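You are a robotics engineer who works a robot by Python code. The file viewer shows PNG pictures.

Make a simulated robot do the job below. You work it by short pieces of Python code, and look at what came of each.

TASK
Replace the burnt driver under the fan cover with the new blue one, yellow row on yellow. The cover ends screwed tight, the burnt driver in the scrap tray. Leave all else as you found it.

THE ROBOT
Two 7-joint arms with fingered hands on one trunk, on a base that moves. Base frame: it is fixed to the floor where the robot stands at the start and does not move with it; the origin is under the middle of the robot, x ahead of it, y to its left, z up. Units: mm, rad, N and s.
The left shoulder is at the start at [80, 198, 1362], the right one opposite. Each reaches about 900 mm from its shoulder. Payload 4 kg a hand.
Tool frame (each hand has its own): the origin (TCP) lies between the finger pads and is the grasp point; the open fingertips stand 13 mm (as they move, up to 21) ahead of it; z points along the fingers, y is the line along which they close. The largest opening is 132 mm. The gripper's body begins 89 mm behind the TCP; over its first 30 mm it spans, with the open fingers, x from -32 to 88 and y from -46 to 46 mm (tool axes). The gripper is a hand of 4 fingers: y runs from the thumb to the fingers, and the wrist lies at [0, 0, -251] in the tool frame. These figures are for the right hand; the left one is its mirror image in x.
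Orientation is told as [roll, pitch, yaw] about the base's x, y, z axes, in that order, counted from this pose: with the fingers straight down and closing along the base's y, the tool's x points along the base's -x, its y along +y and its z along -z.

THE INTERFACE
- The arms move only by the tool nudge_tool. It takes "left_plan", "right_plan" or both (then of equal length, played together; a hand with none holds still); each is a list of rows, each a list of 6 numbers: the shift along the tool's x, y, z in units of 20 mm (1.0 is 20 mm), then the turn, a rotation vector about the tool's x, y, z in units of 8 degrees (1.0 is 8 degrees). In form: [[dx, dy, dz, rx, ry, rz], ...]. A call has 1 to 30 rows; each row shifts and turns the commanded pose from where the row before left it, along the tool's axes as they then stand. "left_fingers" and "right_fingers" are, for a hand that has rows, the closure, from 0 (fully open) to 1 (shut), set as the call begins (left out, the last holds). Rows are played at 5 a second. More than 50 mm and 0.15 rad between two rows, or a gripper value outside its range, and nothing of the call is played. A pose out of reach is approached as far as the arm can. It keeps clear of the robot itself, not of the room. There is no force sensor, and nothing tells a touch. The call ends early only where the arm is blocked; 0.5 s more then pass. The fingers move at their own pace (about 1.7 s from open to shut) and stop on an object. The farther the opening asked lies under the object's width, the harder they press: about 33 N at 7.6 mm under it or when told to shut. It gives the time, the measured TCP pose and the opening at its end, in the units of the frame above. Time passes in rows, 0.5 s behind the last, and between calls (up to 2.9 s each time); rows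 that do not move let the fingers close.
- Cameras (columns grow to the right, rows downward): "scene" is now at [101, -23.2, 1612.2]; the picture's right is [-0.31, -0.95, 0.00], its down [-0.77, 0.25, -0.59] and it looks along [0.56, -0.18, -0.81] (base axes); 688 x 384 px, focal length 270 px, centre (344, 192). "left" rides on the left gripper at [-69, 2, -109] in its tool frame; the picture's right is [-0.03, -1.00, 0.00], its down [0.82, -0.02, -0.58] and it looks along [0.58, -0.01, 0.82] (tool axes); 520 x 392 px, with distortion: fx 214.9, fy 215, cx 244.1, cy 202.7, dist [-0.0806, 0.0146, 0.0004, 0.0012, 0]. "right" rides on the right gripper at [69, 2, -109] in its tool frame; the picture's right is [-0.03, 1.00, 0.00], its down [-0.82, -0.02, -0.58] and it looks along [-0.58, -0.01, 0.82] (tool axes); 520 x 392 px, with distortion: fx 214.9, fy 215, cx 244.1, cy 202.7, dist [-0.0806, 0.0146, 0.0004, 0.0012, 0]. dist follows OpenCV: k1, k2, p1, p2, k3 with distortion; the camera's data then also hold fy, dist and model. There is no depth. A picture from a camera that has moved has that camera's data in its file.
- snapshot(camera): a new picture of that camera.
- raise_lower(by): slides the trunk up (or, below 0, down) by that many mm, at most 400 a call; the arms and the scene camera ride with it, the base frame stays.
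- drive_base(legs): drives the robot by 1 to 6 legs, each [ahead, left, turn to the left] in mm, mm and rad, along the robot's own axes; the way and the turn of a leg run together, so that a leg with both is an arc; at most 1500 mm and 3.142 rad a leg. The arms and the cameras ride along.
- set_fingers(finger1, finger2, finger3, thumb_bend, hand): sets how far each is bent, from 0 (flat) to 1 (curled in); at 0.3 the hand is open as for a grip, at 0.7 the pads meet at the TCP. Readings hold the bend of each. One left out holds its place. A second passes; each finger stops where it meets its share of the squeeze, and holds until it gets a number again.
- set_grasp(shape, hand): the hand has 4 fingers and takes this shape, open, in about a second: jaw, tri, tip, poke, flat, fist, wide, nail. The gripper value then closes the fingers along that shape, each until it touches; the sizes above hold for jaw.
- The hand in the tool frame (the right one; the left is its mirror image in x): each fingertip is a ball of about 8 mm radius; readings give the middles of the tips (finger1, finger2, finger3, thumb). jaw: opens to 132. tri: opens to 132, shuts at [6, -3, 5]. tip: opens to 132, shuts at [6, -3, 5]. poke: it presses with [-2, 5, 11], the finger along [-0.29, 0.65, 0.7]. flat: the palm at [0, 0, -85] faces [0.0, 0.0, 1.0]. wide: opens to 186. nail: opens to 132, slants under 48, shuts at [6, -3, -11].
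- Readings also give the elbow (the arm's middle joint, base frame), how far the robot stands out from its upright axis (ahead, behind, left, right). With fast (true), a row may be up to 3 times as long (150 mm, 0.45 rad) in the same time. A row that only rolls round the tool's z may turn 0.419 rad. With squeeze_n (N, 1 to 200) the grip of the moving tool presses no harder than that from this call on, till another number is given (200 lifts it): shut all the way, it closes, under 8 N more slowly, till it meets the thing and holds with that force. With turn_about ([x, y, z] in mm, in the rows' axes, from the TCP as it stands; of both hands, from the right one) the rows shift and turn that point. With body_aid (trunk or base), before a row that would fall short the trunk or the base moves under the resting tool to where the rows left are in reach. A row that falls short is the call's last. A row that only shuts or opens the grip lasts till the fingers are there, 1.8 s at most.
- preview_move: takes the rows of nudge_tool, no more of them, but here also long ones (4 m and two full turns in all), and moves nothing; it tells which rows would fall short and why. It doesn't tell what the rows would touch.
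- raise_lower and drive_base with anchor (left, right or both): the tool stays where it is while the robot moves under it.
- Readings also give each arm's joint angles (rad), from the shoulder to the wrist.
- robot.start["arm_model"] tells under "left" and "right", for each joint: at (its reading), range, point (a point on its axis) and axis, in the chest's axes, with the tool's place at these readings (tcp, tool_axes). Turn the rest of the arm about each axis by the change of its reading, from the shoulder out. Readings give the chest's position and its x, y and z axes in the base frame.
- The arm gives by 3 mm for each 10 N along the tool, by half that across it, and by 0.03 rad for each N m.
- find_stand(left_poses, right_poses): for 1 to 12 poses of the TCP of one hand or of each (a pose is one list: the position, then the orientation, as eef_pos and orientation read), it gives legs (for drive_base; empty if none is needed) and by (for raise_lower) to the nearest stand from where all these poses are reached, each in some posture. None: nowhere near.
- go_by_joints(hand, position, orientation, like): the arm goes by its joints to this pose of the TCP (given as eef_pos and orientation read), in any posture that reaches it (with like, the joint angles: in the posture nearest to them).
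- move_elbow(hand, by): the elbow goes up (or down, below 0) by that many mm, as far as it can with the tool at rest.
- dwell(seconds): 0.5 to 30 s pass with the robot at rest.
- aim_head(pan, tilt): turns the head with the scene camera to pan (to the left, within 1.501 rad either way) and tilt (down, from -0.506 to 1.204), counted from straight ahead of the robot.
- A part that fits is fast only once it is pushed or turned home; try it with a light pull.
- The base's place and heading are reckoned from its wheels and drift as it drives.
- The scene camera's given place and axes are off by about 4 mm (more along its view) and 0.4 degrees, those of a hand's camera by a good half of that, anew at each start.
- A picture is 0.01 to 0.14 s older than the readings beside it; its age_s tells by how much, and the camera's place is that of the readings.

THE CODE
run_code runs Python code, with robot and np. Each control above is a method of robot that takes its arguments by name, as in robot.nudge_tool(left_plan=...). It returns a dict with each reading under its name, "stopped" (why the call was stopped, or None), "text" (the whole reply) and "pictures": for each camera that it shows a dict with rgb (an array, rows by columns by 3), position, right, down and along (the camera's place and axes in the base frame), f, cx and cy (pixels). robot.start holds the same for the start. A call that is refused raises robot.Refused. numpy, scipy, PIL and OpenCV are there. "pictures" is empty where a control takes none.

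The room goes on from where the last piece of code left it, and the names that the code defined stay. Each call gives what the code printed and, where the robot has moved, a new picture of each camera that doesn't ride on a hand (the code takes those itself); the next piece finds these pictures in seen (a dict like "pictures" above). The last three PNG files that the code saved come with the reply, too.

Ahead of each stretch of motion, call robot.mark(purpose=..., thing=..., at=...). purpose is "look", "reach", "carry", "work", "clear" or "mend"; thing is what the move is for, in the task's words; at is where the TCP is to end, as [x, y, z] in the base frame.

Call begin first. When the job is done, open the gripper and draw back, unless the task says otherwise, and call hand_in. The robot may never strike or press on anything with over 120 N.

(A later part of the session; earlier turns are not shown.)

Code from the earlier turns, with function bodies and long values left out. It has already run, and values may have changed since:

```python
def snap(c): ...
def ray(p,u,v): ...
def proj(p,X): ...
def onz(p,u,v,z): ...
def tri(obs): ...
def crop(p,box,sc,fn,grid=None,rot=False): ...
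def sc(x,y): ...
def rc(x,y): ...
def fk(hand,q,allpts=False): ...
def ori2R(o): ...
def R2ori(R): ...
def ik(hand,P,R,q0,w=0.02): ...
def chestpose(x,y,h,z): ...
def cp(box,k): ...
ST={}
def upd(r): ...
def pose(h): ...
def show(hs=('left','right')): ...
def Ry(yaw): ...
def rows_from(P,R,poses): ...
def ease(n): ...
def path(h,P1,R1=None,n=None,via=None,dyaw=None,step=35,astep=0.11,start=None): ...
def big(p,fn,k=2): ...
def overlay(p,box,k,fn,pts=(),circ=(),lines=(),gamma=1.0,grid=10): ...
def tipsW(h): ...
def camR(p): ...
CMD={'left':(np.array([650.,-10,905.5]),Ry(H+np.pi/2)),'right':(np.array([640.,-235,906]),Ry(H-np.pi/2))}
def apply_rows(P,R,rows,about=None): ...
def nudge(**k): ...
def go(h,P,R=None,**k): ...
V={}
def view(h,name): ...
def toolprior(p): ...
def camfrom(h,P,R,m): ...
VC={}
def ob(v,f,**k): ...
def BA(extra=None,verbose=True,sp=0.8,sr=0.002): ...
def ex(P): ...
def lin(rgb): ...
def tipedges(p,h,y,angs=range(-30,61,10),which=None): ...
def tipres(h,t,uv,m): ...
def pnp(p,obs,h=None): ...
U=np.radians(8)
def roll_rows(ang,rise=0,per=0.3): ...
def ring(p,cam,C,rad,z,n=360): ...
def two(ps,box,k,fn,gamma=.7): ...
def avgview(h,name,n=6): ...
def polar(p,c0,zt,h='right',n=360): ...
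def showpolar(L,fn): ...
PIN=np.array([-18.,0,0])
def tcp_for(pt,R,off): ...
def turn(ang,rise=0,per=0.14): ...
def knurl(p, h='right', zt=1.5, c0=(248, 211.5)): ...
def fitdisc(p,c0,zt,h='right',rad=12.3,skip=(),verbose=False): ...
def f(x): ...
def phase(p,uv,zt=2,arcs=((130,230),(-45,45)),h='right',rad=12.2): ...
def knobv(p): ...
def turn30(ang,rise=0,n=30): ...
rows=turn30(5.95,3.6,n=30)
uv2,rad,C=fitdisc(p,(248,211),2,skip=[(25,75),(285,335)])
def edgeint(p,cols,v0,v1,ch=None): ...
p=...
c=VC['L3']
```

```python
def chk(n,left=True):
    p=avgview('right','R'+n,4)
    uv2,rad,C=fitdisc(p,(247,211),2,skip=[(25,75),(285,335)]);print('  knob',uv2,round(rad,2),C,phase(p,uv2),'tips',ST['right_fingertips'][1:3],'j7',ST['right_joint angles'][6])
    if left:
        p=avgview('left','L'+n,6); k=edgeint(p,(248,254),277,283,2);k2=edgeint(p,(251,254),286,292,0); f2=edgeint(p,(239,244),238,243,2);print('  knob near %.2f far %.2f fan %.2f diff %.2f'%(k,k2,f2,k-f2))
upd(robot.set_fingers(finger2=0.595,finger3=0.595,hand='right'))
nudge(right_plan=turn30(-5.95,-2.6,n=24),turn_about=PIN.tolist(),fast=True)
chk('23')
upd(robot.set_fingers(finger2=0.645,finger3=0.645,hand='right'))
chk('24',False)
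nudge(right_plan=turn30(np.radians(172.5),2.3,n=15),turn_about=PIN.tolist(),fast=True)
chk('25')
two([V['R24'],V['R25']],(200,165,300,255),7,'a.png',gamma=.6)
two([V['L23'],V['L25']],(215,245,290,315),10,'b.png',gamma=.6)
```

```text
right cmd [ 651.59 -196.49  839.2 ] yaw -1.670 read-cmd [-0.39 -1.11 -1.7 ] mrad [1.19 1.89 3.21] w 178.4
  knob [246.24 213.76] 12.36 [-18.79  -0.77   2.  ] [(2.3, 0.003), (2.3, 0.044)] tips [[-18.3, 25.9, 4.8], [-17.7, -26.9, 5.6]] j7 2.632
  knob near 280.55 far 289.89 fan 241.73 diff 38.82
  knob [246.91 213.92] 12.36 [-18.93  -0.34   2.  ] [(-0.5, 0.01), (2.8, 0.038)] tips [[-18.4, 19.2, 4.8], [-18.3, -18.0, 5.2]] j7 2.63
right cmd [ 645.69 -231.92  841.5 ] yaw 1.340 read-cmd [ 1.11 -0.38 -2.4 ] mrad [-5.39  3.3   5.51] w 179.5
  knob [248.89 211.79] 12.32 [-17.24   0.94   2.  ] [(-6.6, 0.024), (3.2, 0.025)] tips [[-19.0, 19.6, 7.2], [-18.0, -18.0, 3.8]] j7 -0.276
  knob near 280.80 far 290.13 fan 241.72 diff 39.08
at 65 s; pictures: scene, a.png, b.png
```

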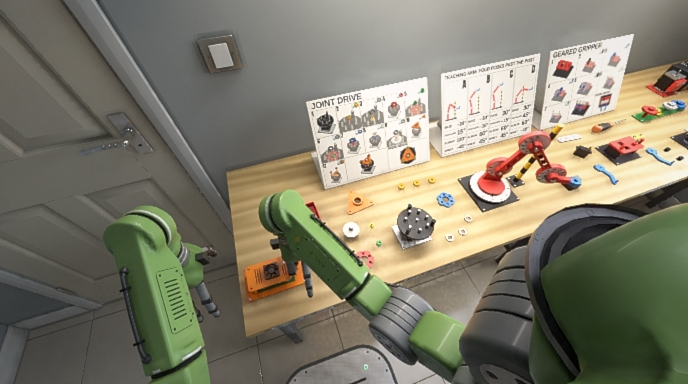

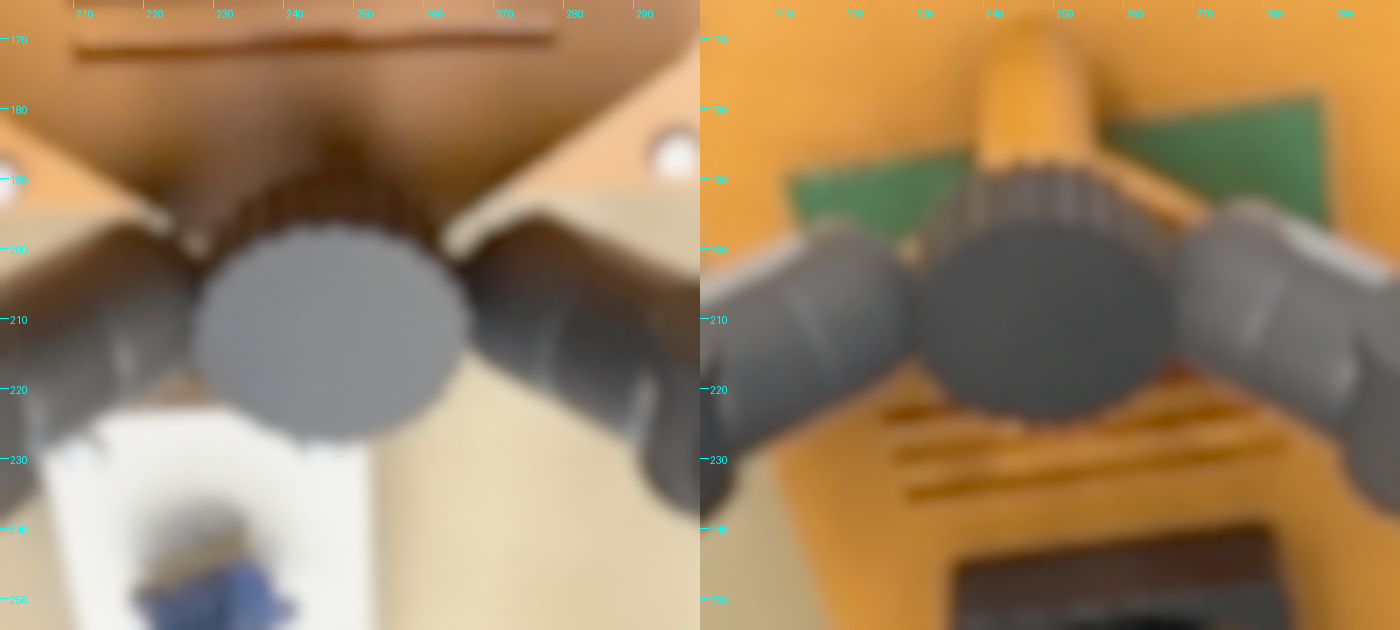

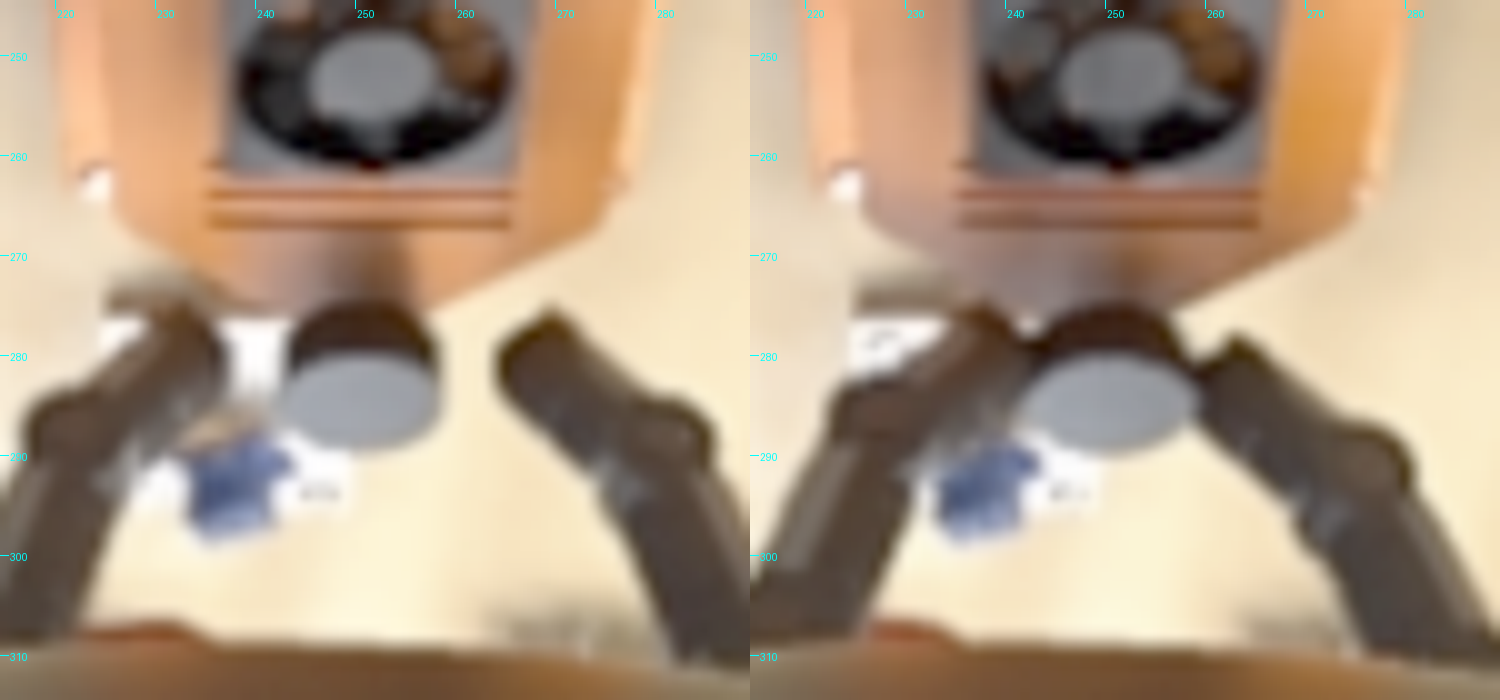

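```python
nudge(right_plan=turn30(2.6,1.2,n=13),turn_about=PIN.tolist(),fast=True)
chk('26')
two([V['R22'],V['R26']],(200,165,300,255),7,'a.png',gamma=.6)
two([V['L25'],V['L26']],(215,245,290,315),10,'b.png',gamma=.6)
```

```text
right cmd [ 662.35 -201.5   842.7 ] yaw -2.343 read-cmd [-0.45  0.2  -0.7 ] mrad [-0.68 -2.13  2.7 ] w 179.5
  knob [247.24 210.3 ] 11.77 [-16.03  -0.08   2.  ] [(-6.0, 0.012), (-7.1, 0.036)] tips [[-17.5, 17.7, 6.3], [-19.0, -17.8, 4.7]] j7 -2.653
  knob near 281.13 far 290.45 fan 241.78 diff 39.35
at 68 s; pictures: scene, a.png, b.png
```

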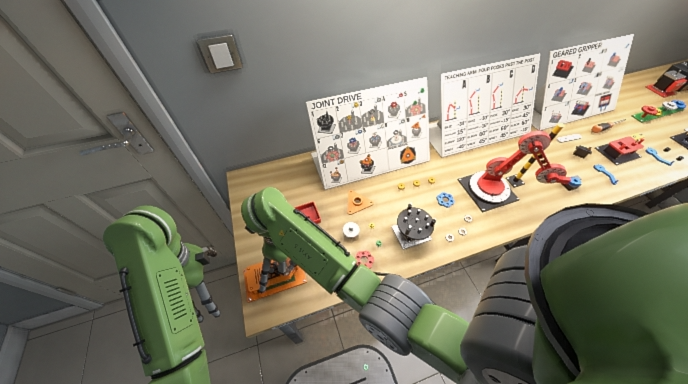

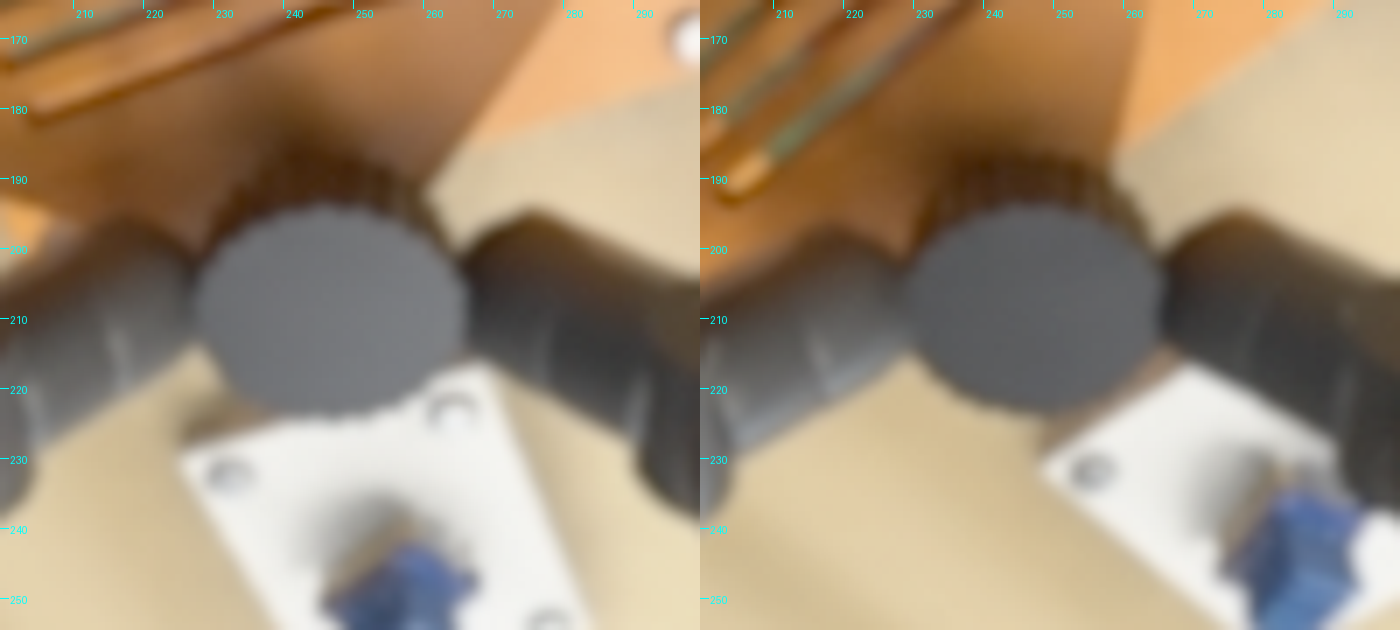

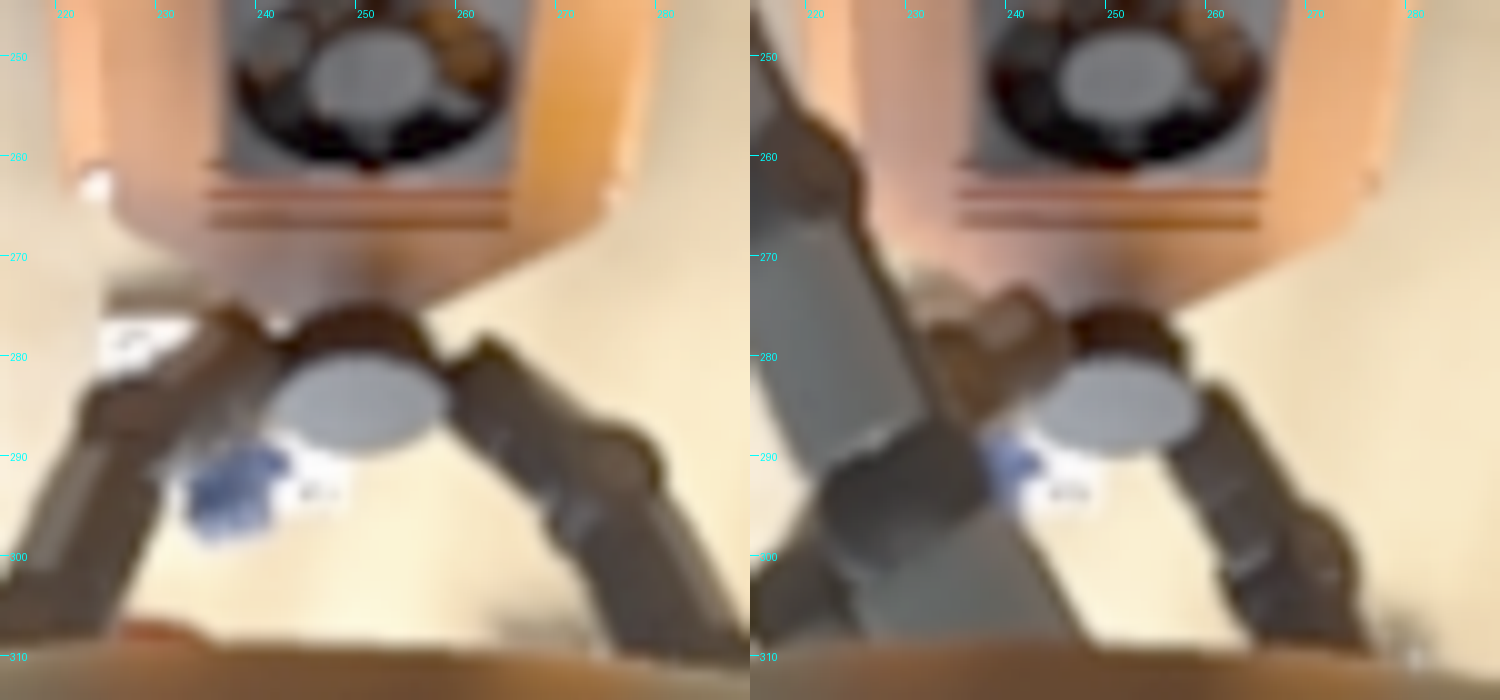

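```python
upd(robot.set_fingers(finger2=0.595,finger3=0.595,hand='right'))
nudge(right_plan=turn30(-5.75,-2.9,n=23),turn_about=PIN.tolist(),fast=True)
chk('27')
upd(robot.set_fingers(finger2=0.645,finger3=0.645,hand='right'))
nudge(right_plan=turn30(np.radians(180),2.3,n=15),turn_about=PIN.tolist(),fast=True)
chk('28')
two([V['R27'],V['R28']],(200,165,300,255),7,'a.png',gamma=.6)
two([V['L27'],V['L28']],(215,245,290,315),10,'b.png',gamma=.6)
```

```text
right cmd [ 654.06 -196.91  839.8 ] yaw -1.810 read-cmd [ 0.14  0.31 -0.8 ] mrad [-1.47  2.42 -0.49] w 177.1
  knob [247.32 212.66] 12.19 [-17.92  -0.06   2.  ] [(-4.4, 0.019), (-6.2, 0.041)] tips [[-17.5, 27.0, 5.2], [-17.8, -26.0, 5.3]] j7 2.723
  knob near 281.07 far 290.46 fan 241.75 diff 39.32
right cmd [ 645.54 -231.89  842.1 ] yaw 1.332 read-cmd [-0.54  0.69 -0.  ] mrad [-2.96  4.82  5.91] w 178.2
  knob [247.3  210.21] 12.09 [-15.96  -0.04   2.  ] [(3.8, 0.008), (1.3, 0.025)] tips [[-18.5, 18.3, 6.4], [-18.9, -18.7, 5.8]] j7 -0.309
  knob near 281.29 far 290.54 fan 241.72 diff 39.57
at 78 s; pictures: scene, a.png, b.png
```

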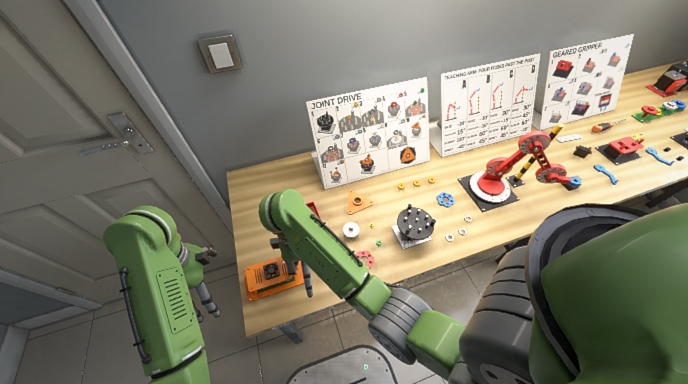

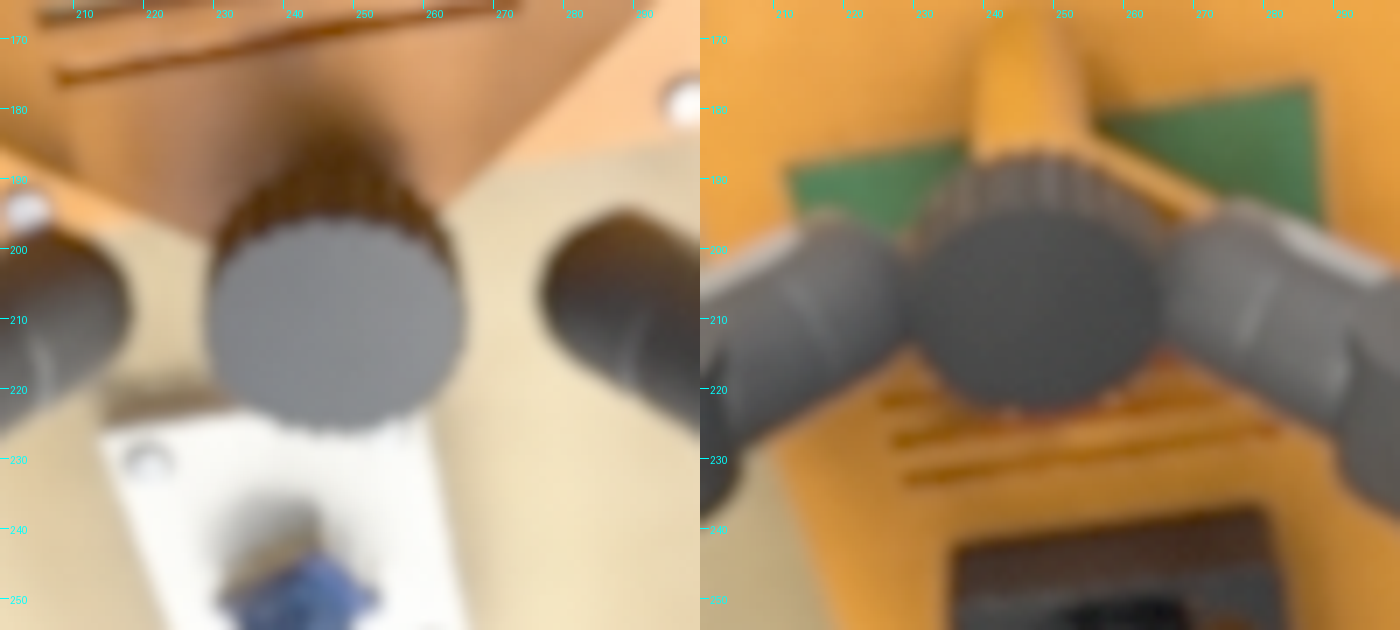

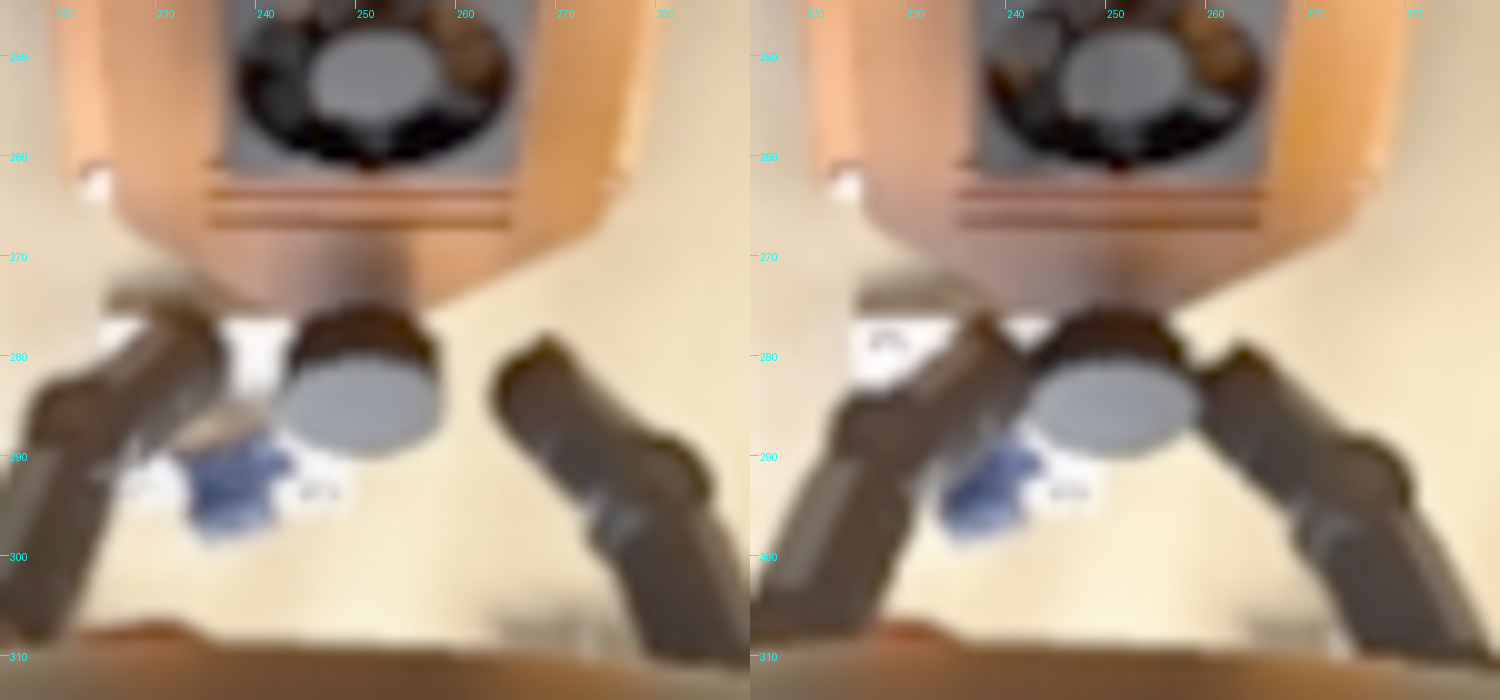

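```python
nudge(right_plan=turn30(2.7,0.8,n=13),turn_about=PIN.tolist(),fast=True)
chk('29')
two([V['R26'],V['R29']],(200,165,300,255),7,'a.png',gamma=.6)
two([V['L26'],V['L29']],(215,245,290,315),10,'b.png',gamma=.6)
```

```text
right cmd [ 661.12 -200.41  842.9 ] yaw -2.251 read-cmd [0.18 1.01 0.1 ] mrad [ 0.93 -2.03  5.11] w 178.2
  knob [247.34 210.53] 12.01 [-16.22  -0.02   2.  ] [(5.7, 0.015), (4.0, 0.035)] tips [[-17.7, 18.1, 5.4], [-17.9, -19.1, 5.6]] j7 -2.759
  knob near 281.32 far 290.62 fan 241.71 diff 39.62
at 81 s; pictures: scene, a.png, b.png
```

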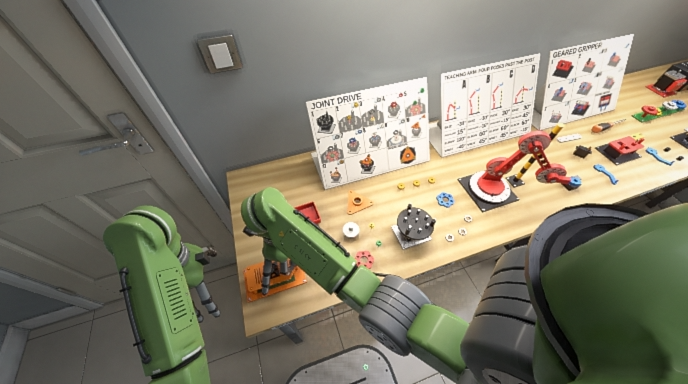

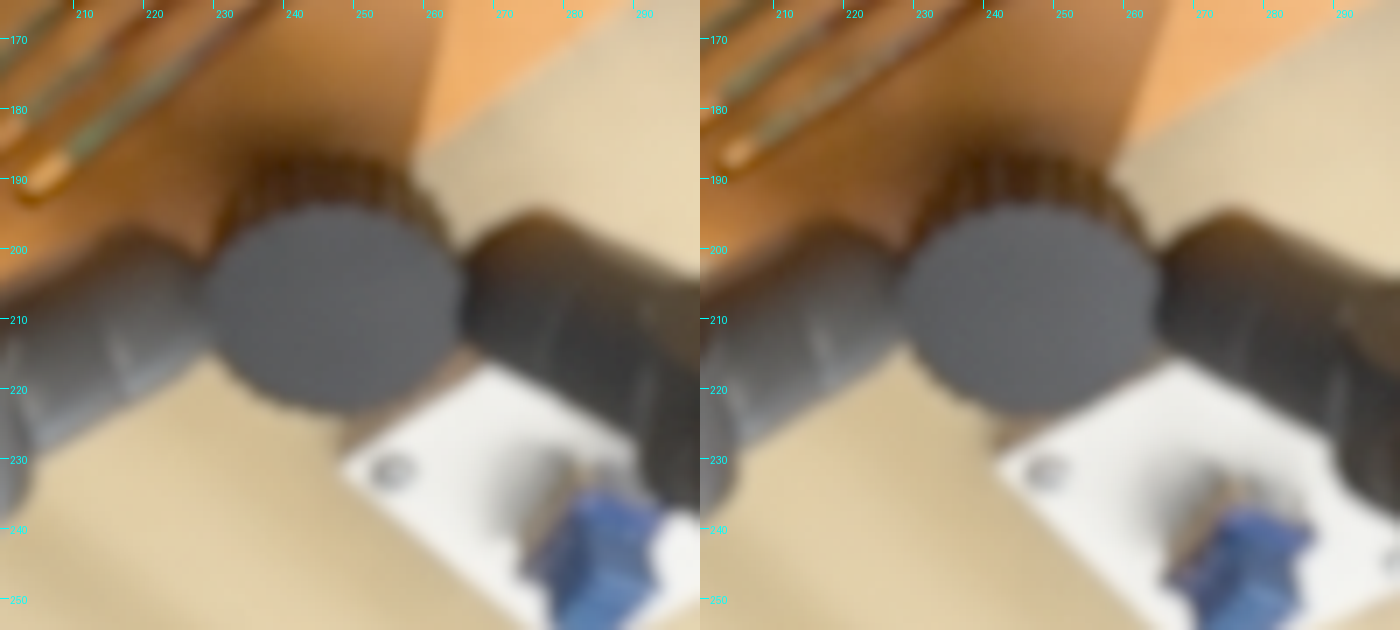

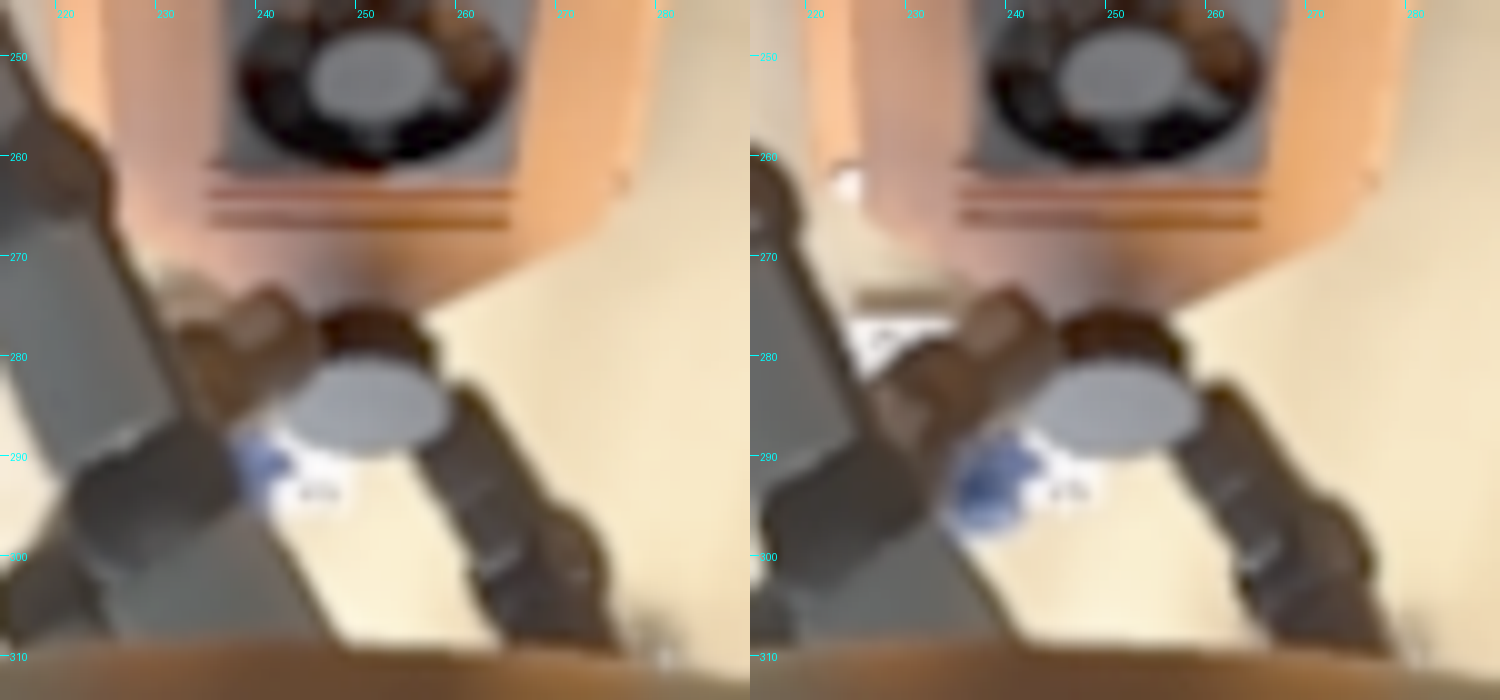

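```python
nudge(right_plan=[[0,0,-1.5/20,0,0,0]]*2)
chk('30')
two([V['R29'],V['R30']],(200,165,300,255),7,'a.png',gamma=.6)
two([V['L29'],V['L30']],(210,195,295,305),8,'b.png',gamma=.6)
```

```text
right cmd [ 661.12 -200.41  845.9 ] yaw -2.251 read-cmd [-0.52 -0.09 -1.5 ] mrad [ 1.56 -1.26  3.11] w 178.2
  knob [248.34 208.99] 11.94 [-15.02   0.63   2.  ] [(3.0, 0.008), (2.6, 0.046)] tips [[-17.7, 18.1, 5.4], [-17.9, -19.1, 5.6]] j7 -2.759
  knob near 281.35 far 290.61 fan 241.66 diff 39.69
at 82 s; pictures: scene, a.png, b.png
```

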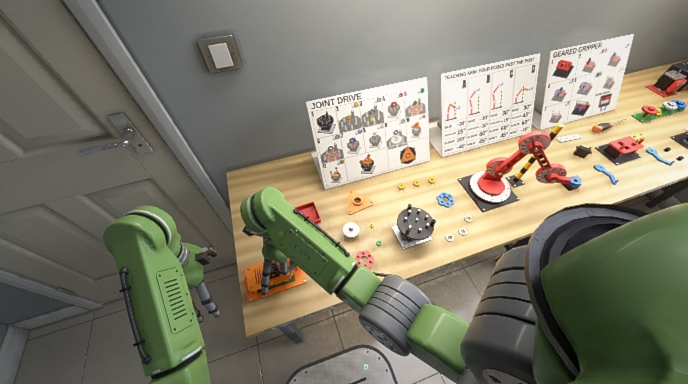

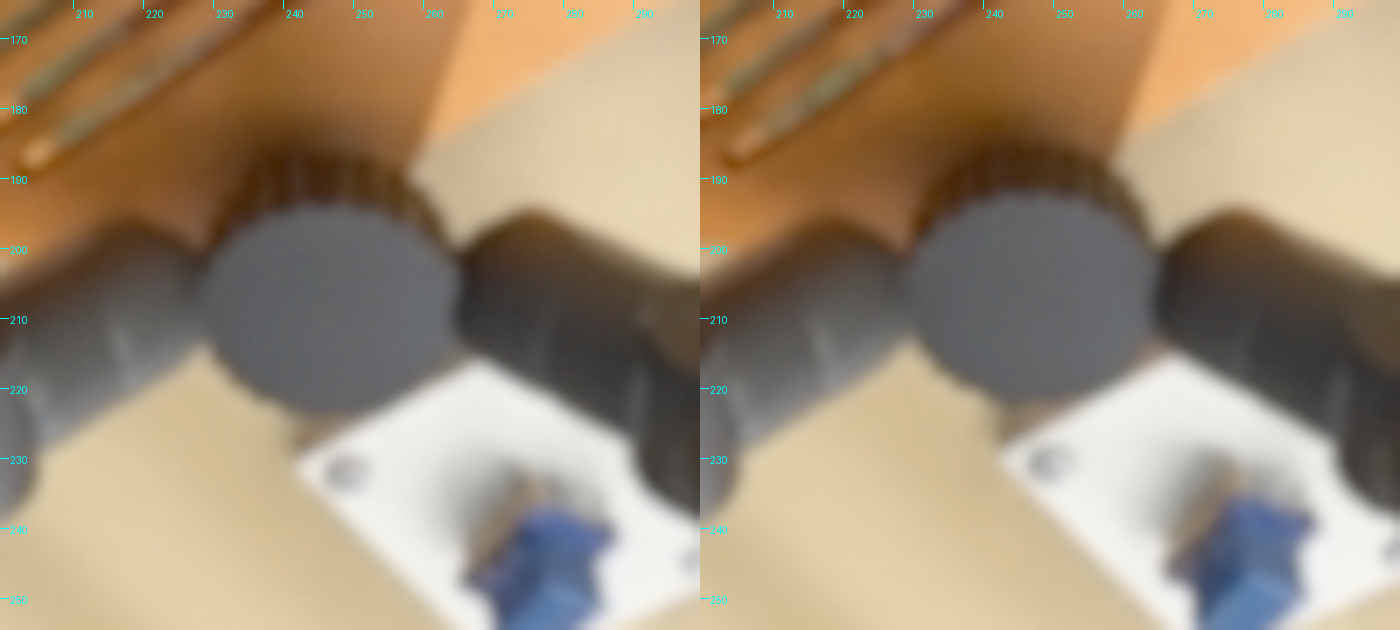

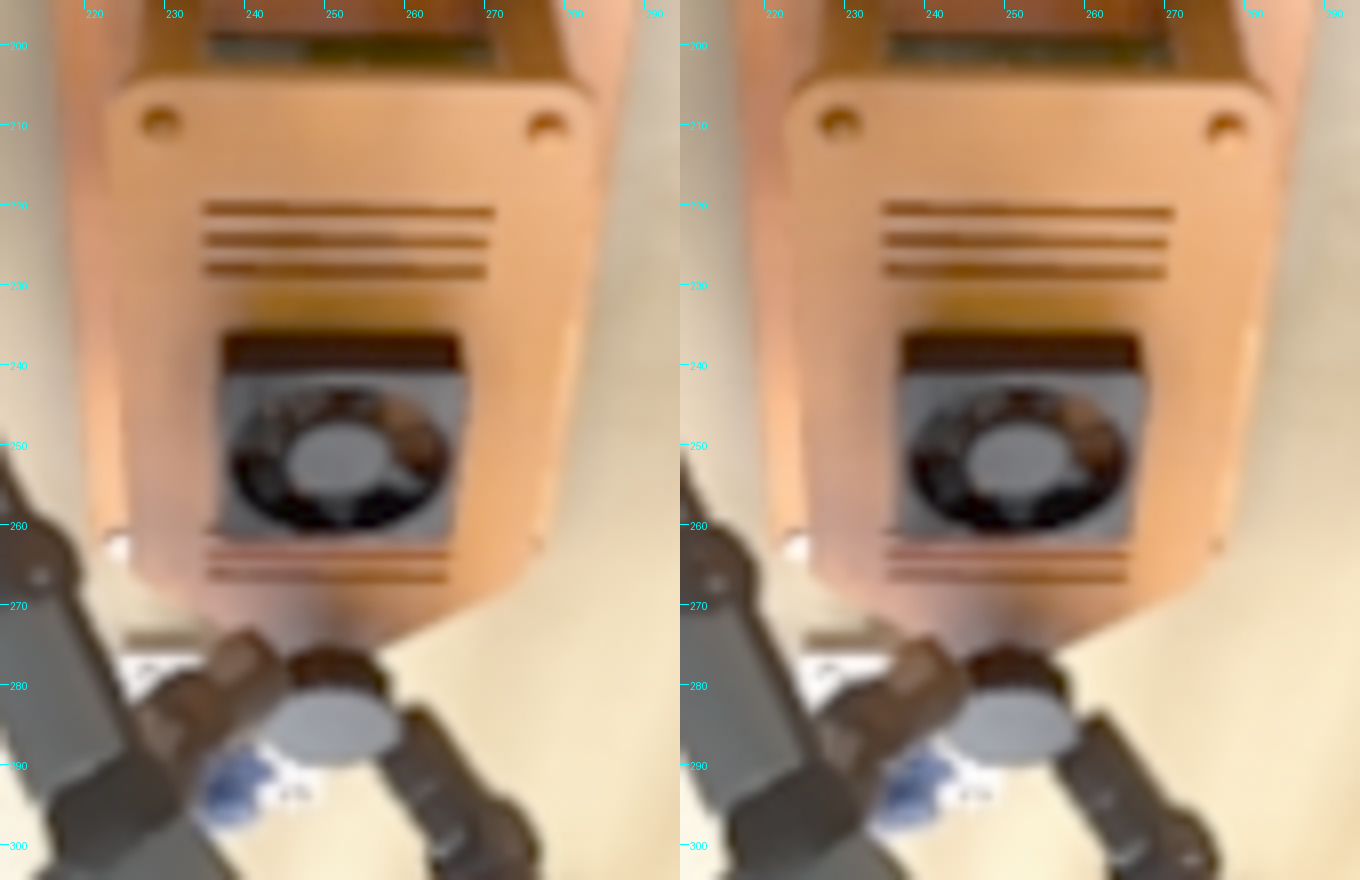

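```python
upd(robot.set_fingers(finger2=0.595,finger3=0.595,hand='right'))
nudge(right_plan=turn30(-5.85,-6.2,n=23),turn_about=PIN.tolist(),fast=True)
chk('31')
upd(robot.set_fingers(finger2=0.645,finger3=0.645,hand='right'))
chk('31b',False)
nudge(right_plan=turn30(np.radians(187.5),1.2,n=16),turn_about=PIN.tolist(),fast=True)
chk('32')
two([V['R31'],V['R32']],(200,165,300,255),7,'a.png',gamma=.6)
two([V['L31'],V['L32']],(215,245,290,315),10,'b.png',gamma=.6)
```

```text
right cmd [ 654.2  -196.95  839.7 ] yaw -1.818 read-cmd [-0.8   0.35 -0.  ] mrad [-2.67  1.7   1.92] w 177.6
  knob [247.48 212.2 ] 12.13 [-17.55   0.04   2.  ] [(0.2, 0.03), (0.2, 0.028)] tips [[-18.8, 25.9, 5.2], [-17.6, -26.5, 5.6]] j7 2.702
  knob near 281.45 far 290.66 fan 241.76 diff 39.69
  knob [247.16 212.51] 12.11 [-17.8   -0.16   2.  ] [(0.6, 0.041), (0.2, 0.031)] tips [[-18.1, 18.2, 6.2], [-18.0, -18.2, 6.1]] j7 2.704
right cmd [ 647.71 -232.28  840.9 ] yaw 1.455 read-cmd [-0.21  0.48 -0.2 ] mrad [1.67 5.85 7.43] w 178.3
  knob [248.01 212.84] 12.3 [-18.07   0.37   2.  ] [(-0.5, 0.016), (-1.2, 0.033)] tips [[-17.7, 18.3, 5.4], [-18.1, -18.1, 4.4]] j7 -0.445
  knob near 282.30 far 291.31 fan 241.70 diff 40.60
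at 93 s; pictures: scene, a.png, b.png
```

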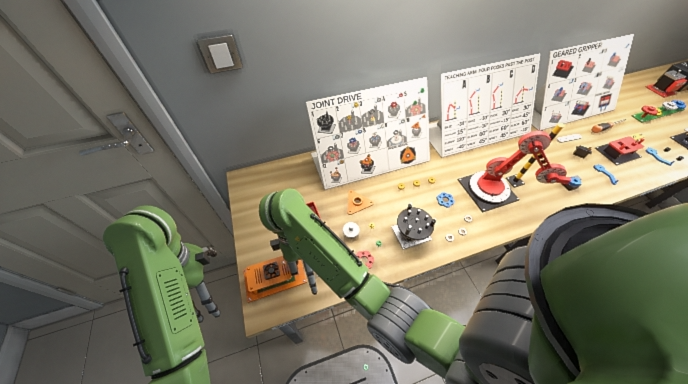

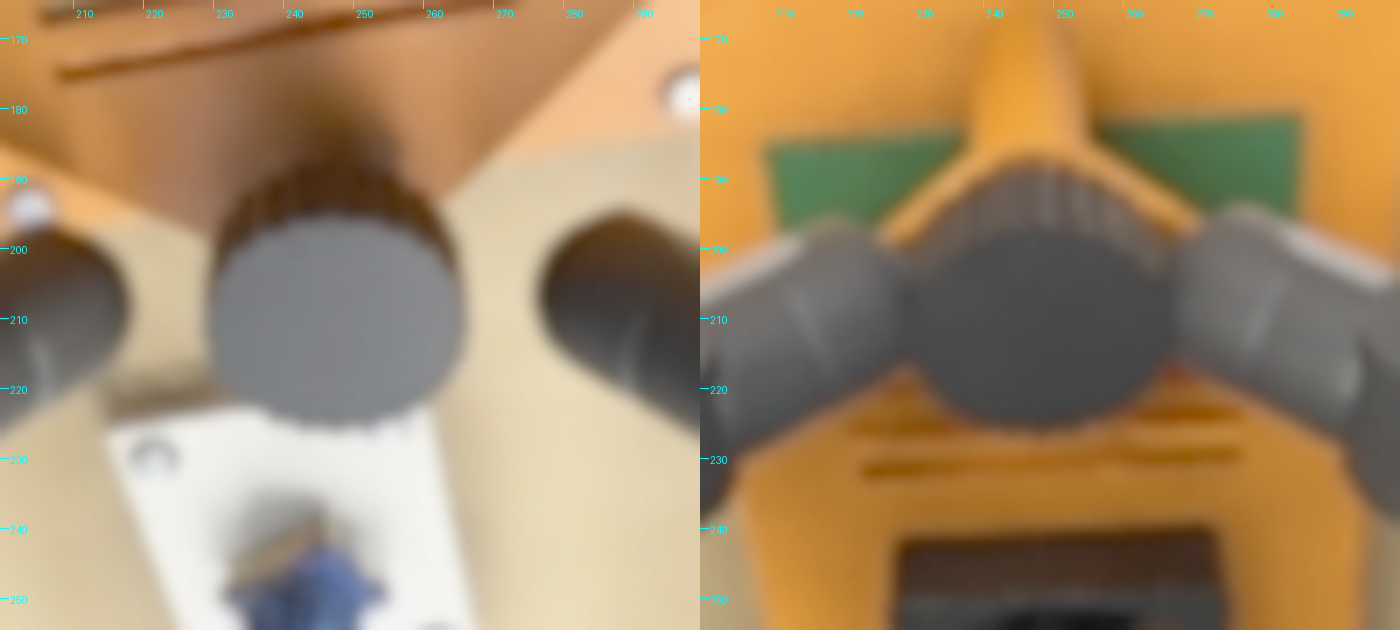

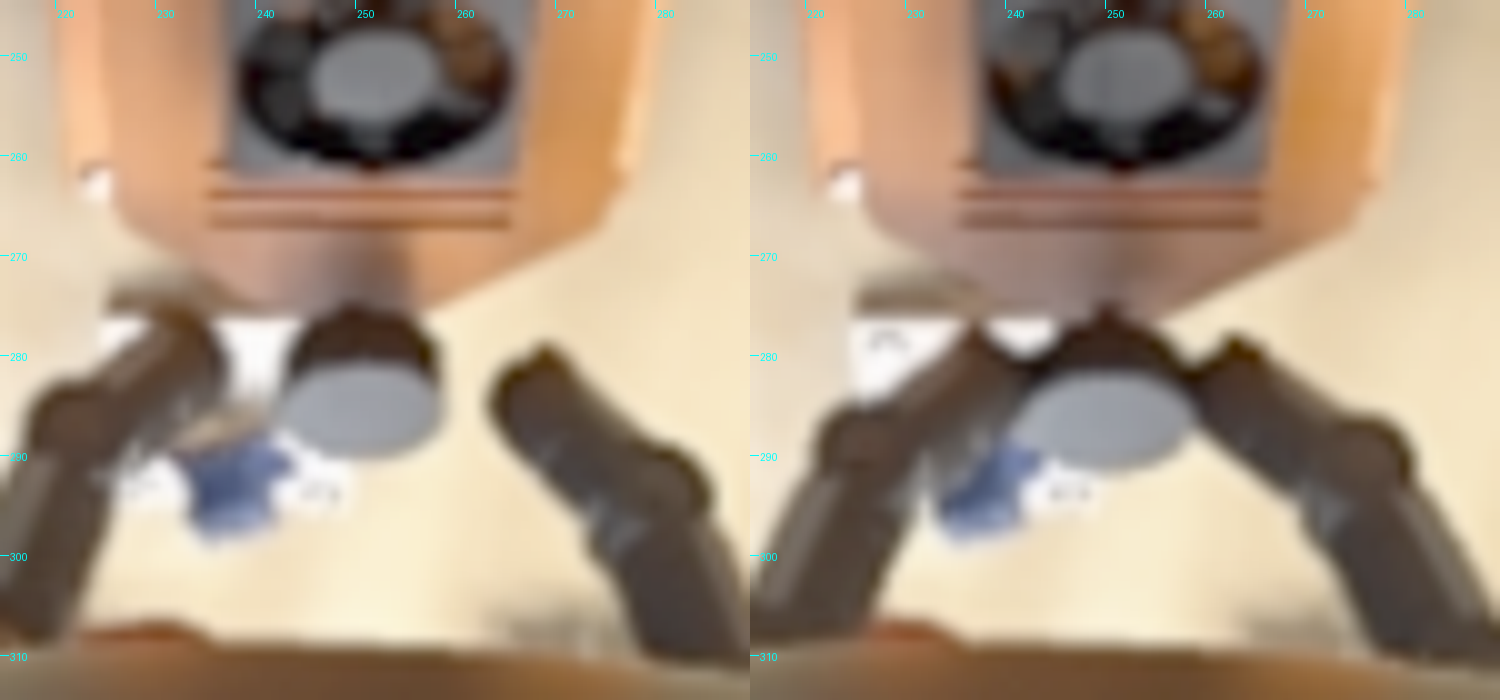

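```python
SCREW_OUT=(CMD['right'][0].copy(),CMD['right'][1].copy())
robot.mark(purpose='carry',thing='thumbscrew of the fan cover',at=[647.7,-232.3,846])
nudge(right_plan=[[0,0,-1.5/20,0,0,0],[0,0,-2/20,0,0,0],[0,0,-1.5/20,0,0,0]])
chk('33')
two([V['R32'],V['R33']],(200,150,300,255),7,'a.png',gamma=.6)
two([V['L32'],V['L33']],(215,245,290,315),10,'b.png',gamma=.6)
```

```text
right cmd [ 647.71 -232.28  845.9 ] yaw 1.455 read-cmd [-0.61 -0.42  0.2 ] mrad [1.56 4.85 5.43] w 178.3
  knob [248.16 212.8 ] 12.29 [-18.05   0.47   2.  ] [(-0.3, 0.017), (-1.9, 0.036)] tips [[-17.7, 18.3, 5.4], [-18.1, -18.1, 4.4]] j7 -0.456
  knob near 280.75 far 289.29 fan 241.67 diff 39.09
at 94 s; pictures: scene, a.png, b.png
```

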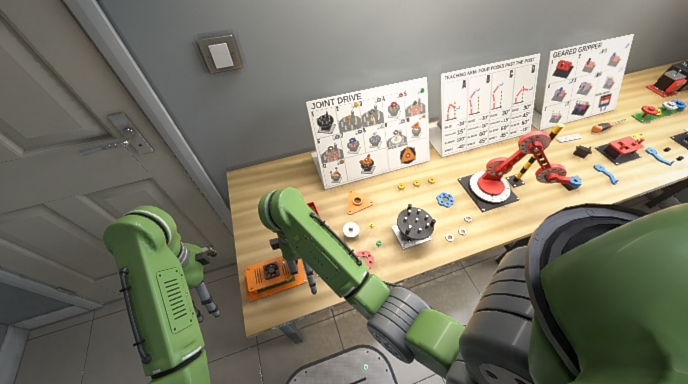

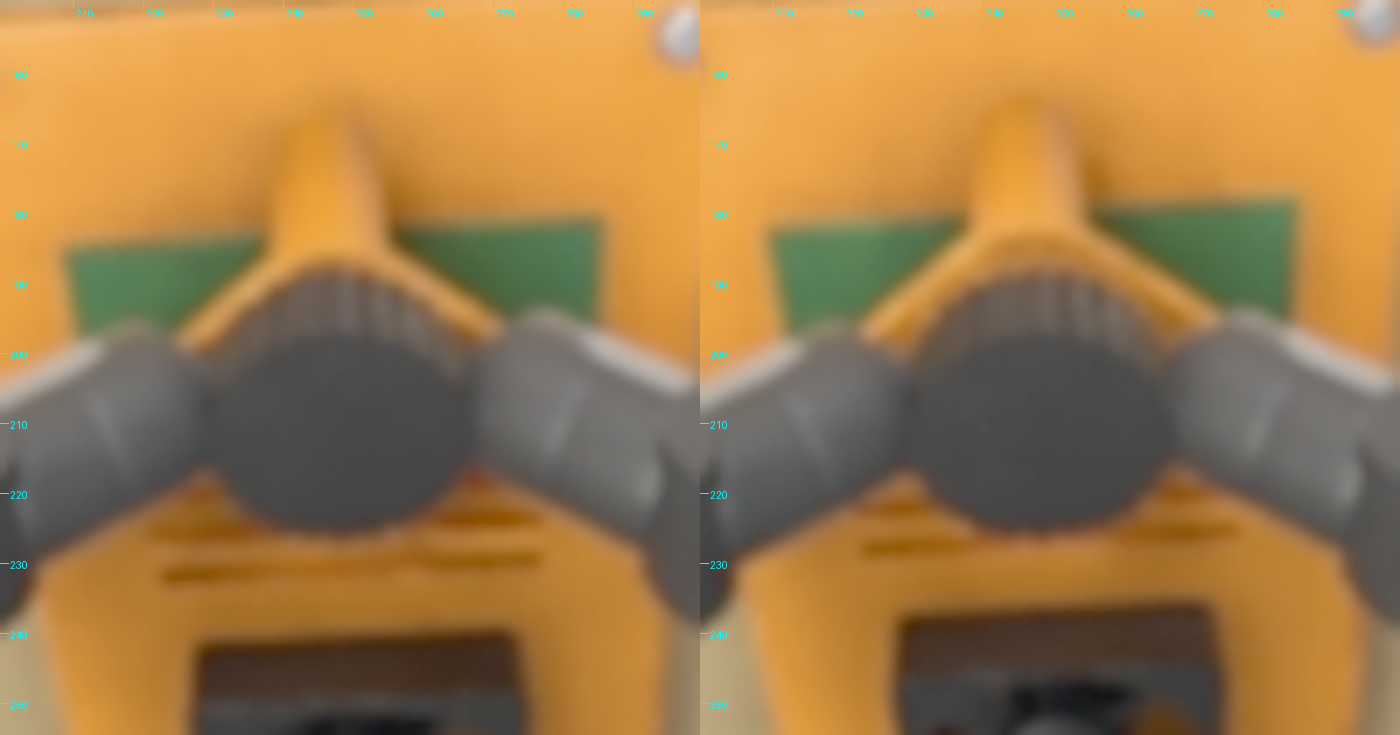

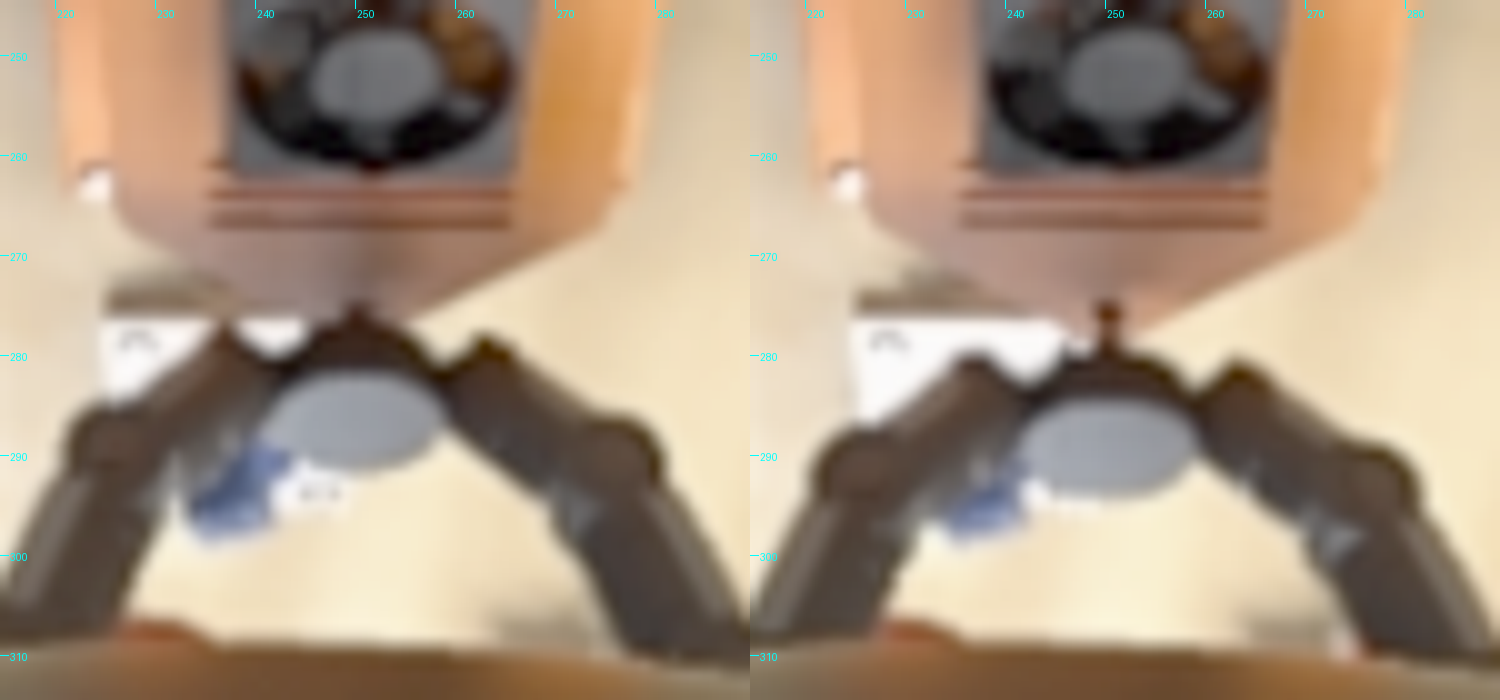

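```python
robot.mark(purpose='carry',thing='thumbscrew of the fan cover',at=[560,-470,930])
nudge(right_plan=[[0,0,-3/20,0,0,0],[0,0,-6/20,0,0,0],[0,0,-5/20,0,0,0]])
chk('34')
two([V['R33'],V['R34']],(200,150,300,255),7,'a.png',gamma=.6)
two([V['L33'],V['L34']],(225,260,275,312),14,'b.png',gamma=.6)
big(V['R34'],'c.png')
```

```text
right cmd [ 647.71 -232.28  859.9 ] yaw 1.455 read-cmd [ 0.49 -0.32 -1.1 ] mrad [0.34 2.98 3.43] w 178.3
  knob [247.84 212.85] 12.24 [-18.08   0.26   2.  ] [(0.6, 0.013), (-0.6, 0.031)] tips [[-17.7, 18.3, 5.4], [-18.1, -18.1, 4.4]] j7 -0.503
  knob near 278.99 far 287.61 fan 241.64 diff 37.35
at 95 s; pictures: scene, a.png, b.png, c.png
```

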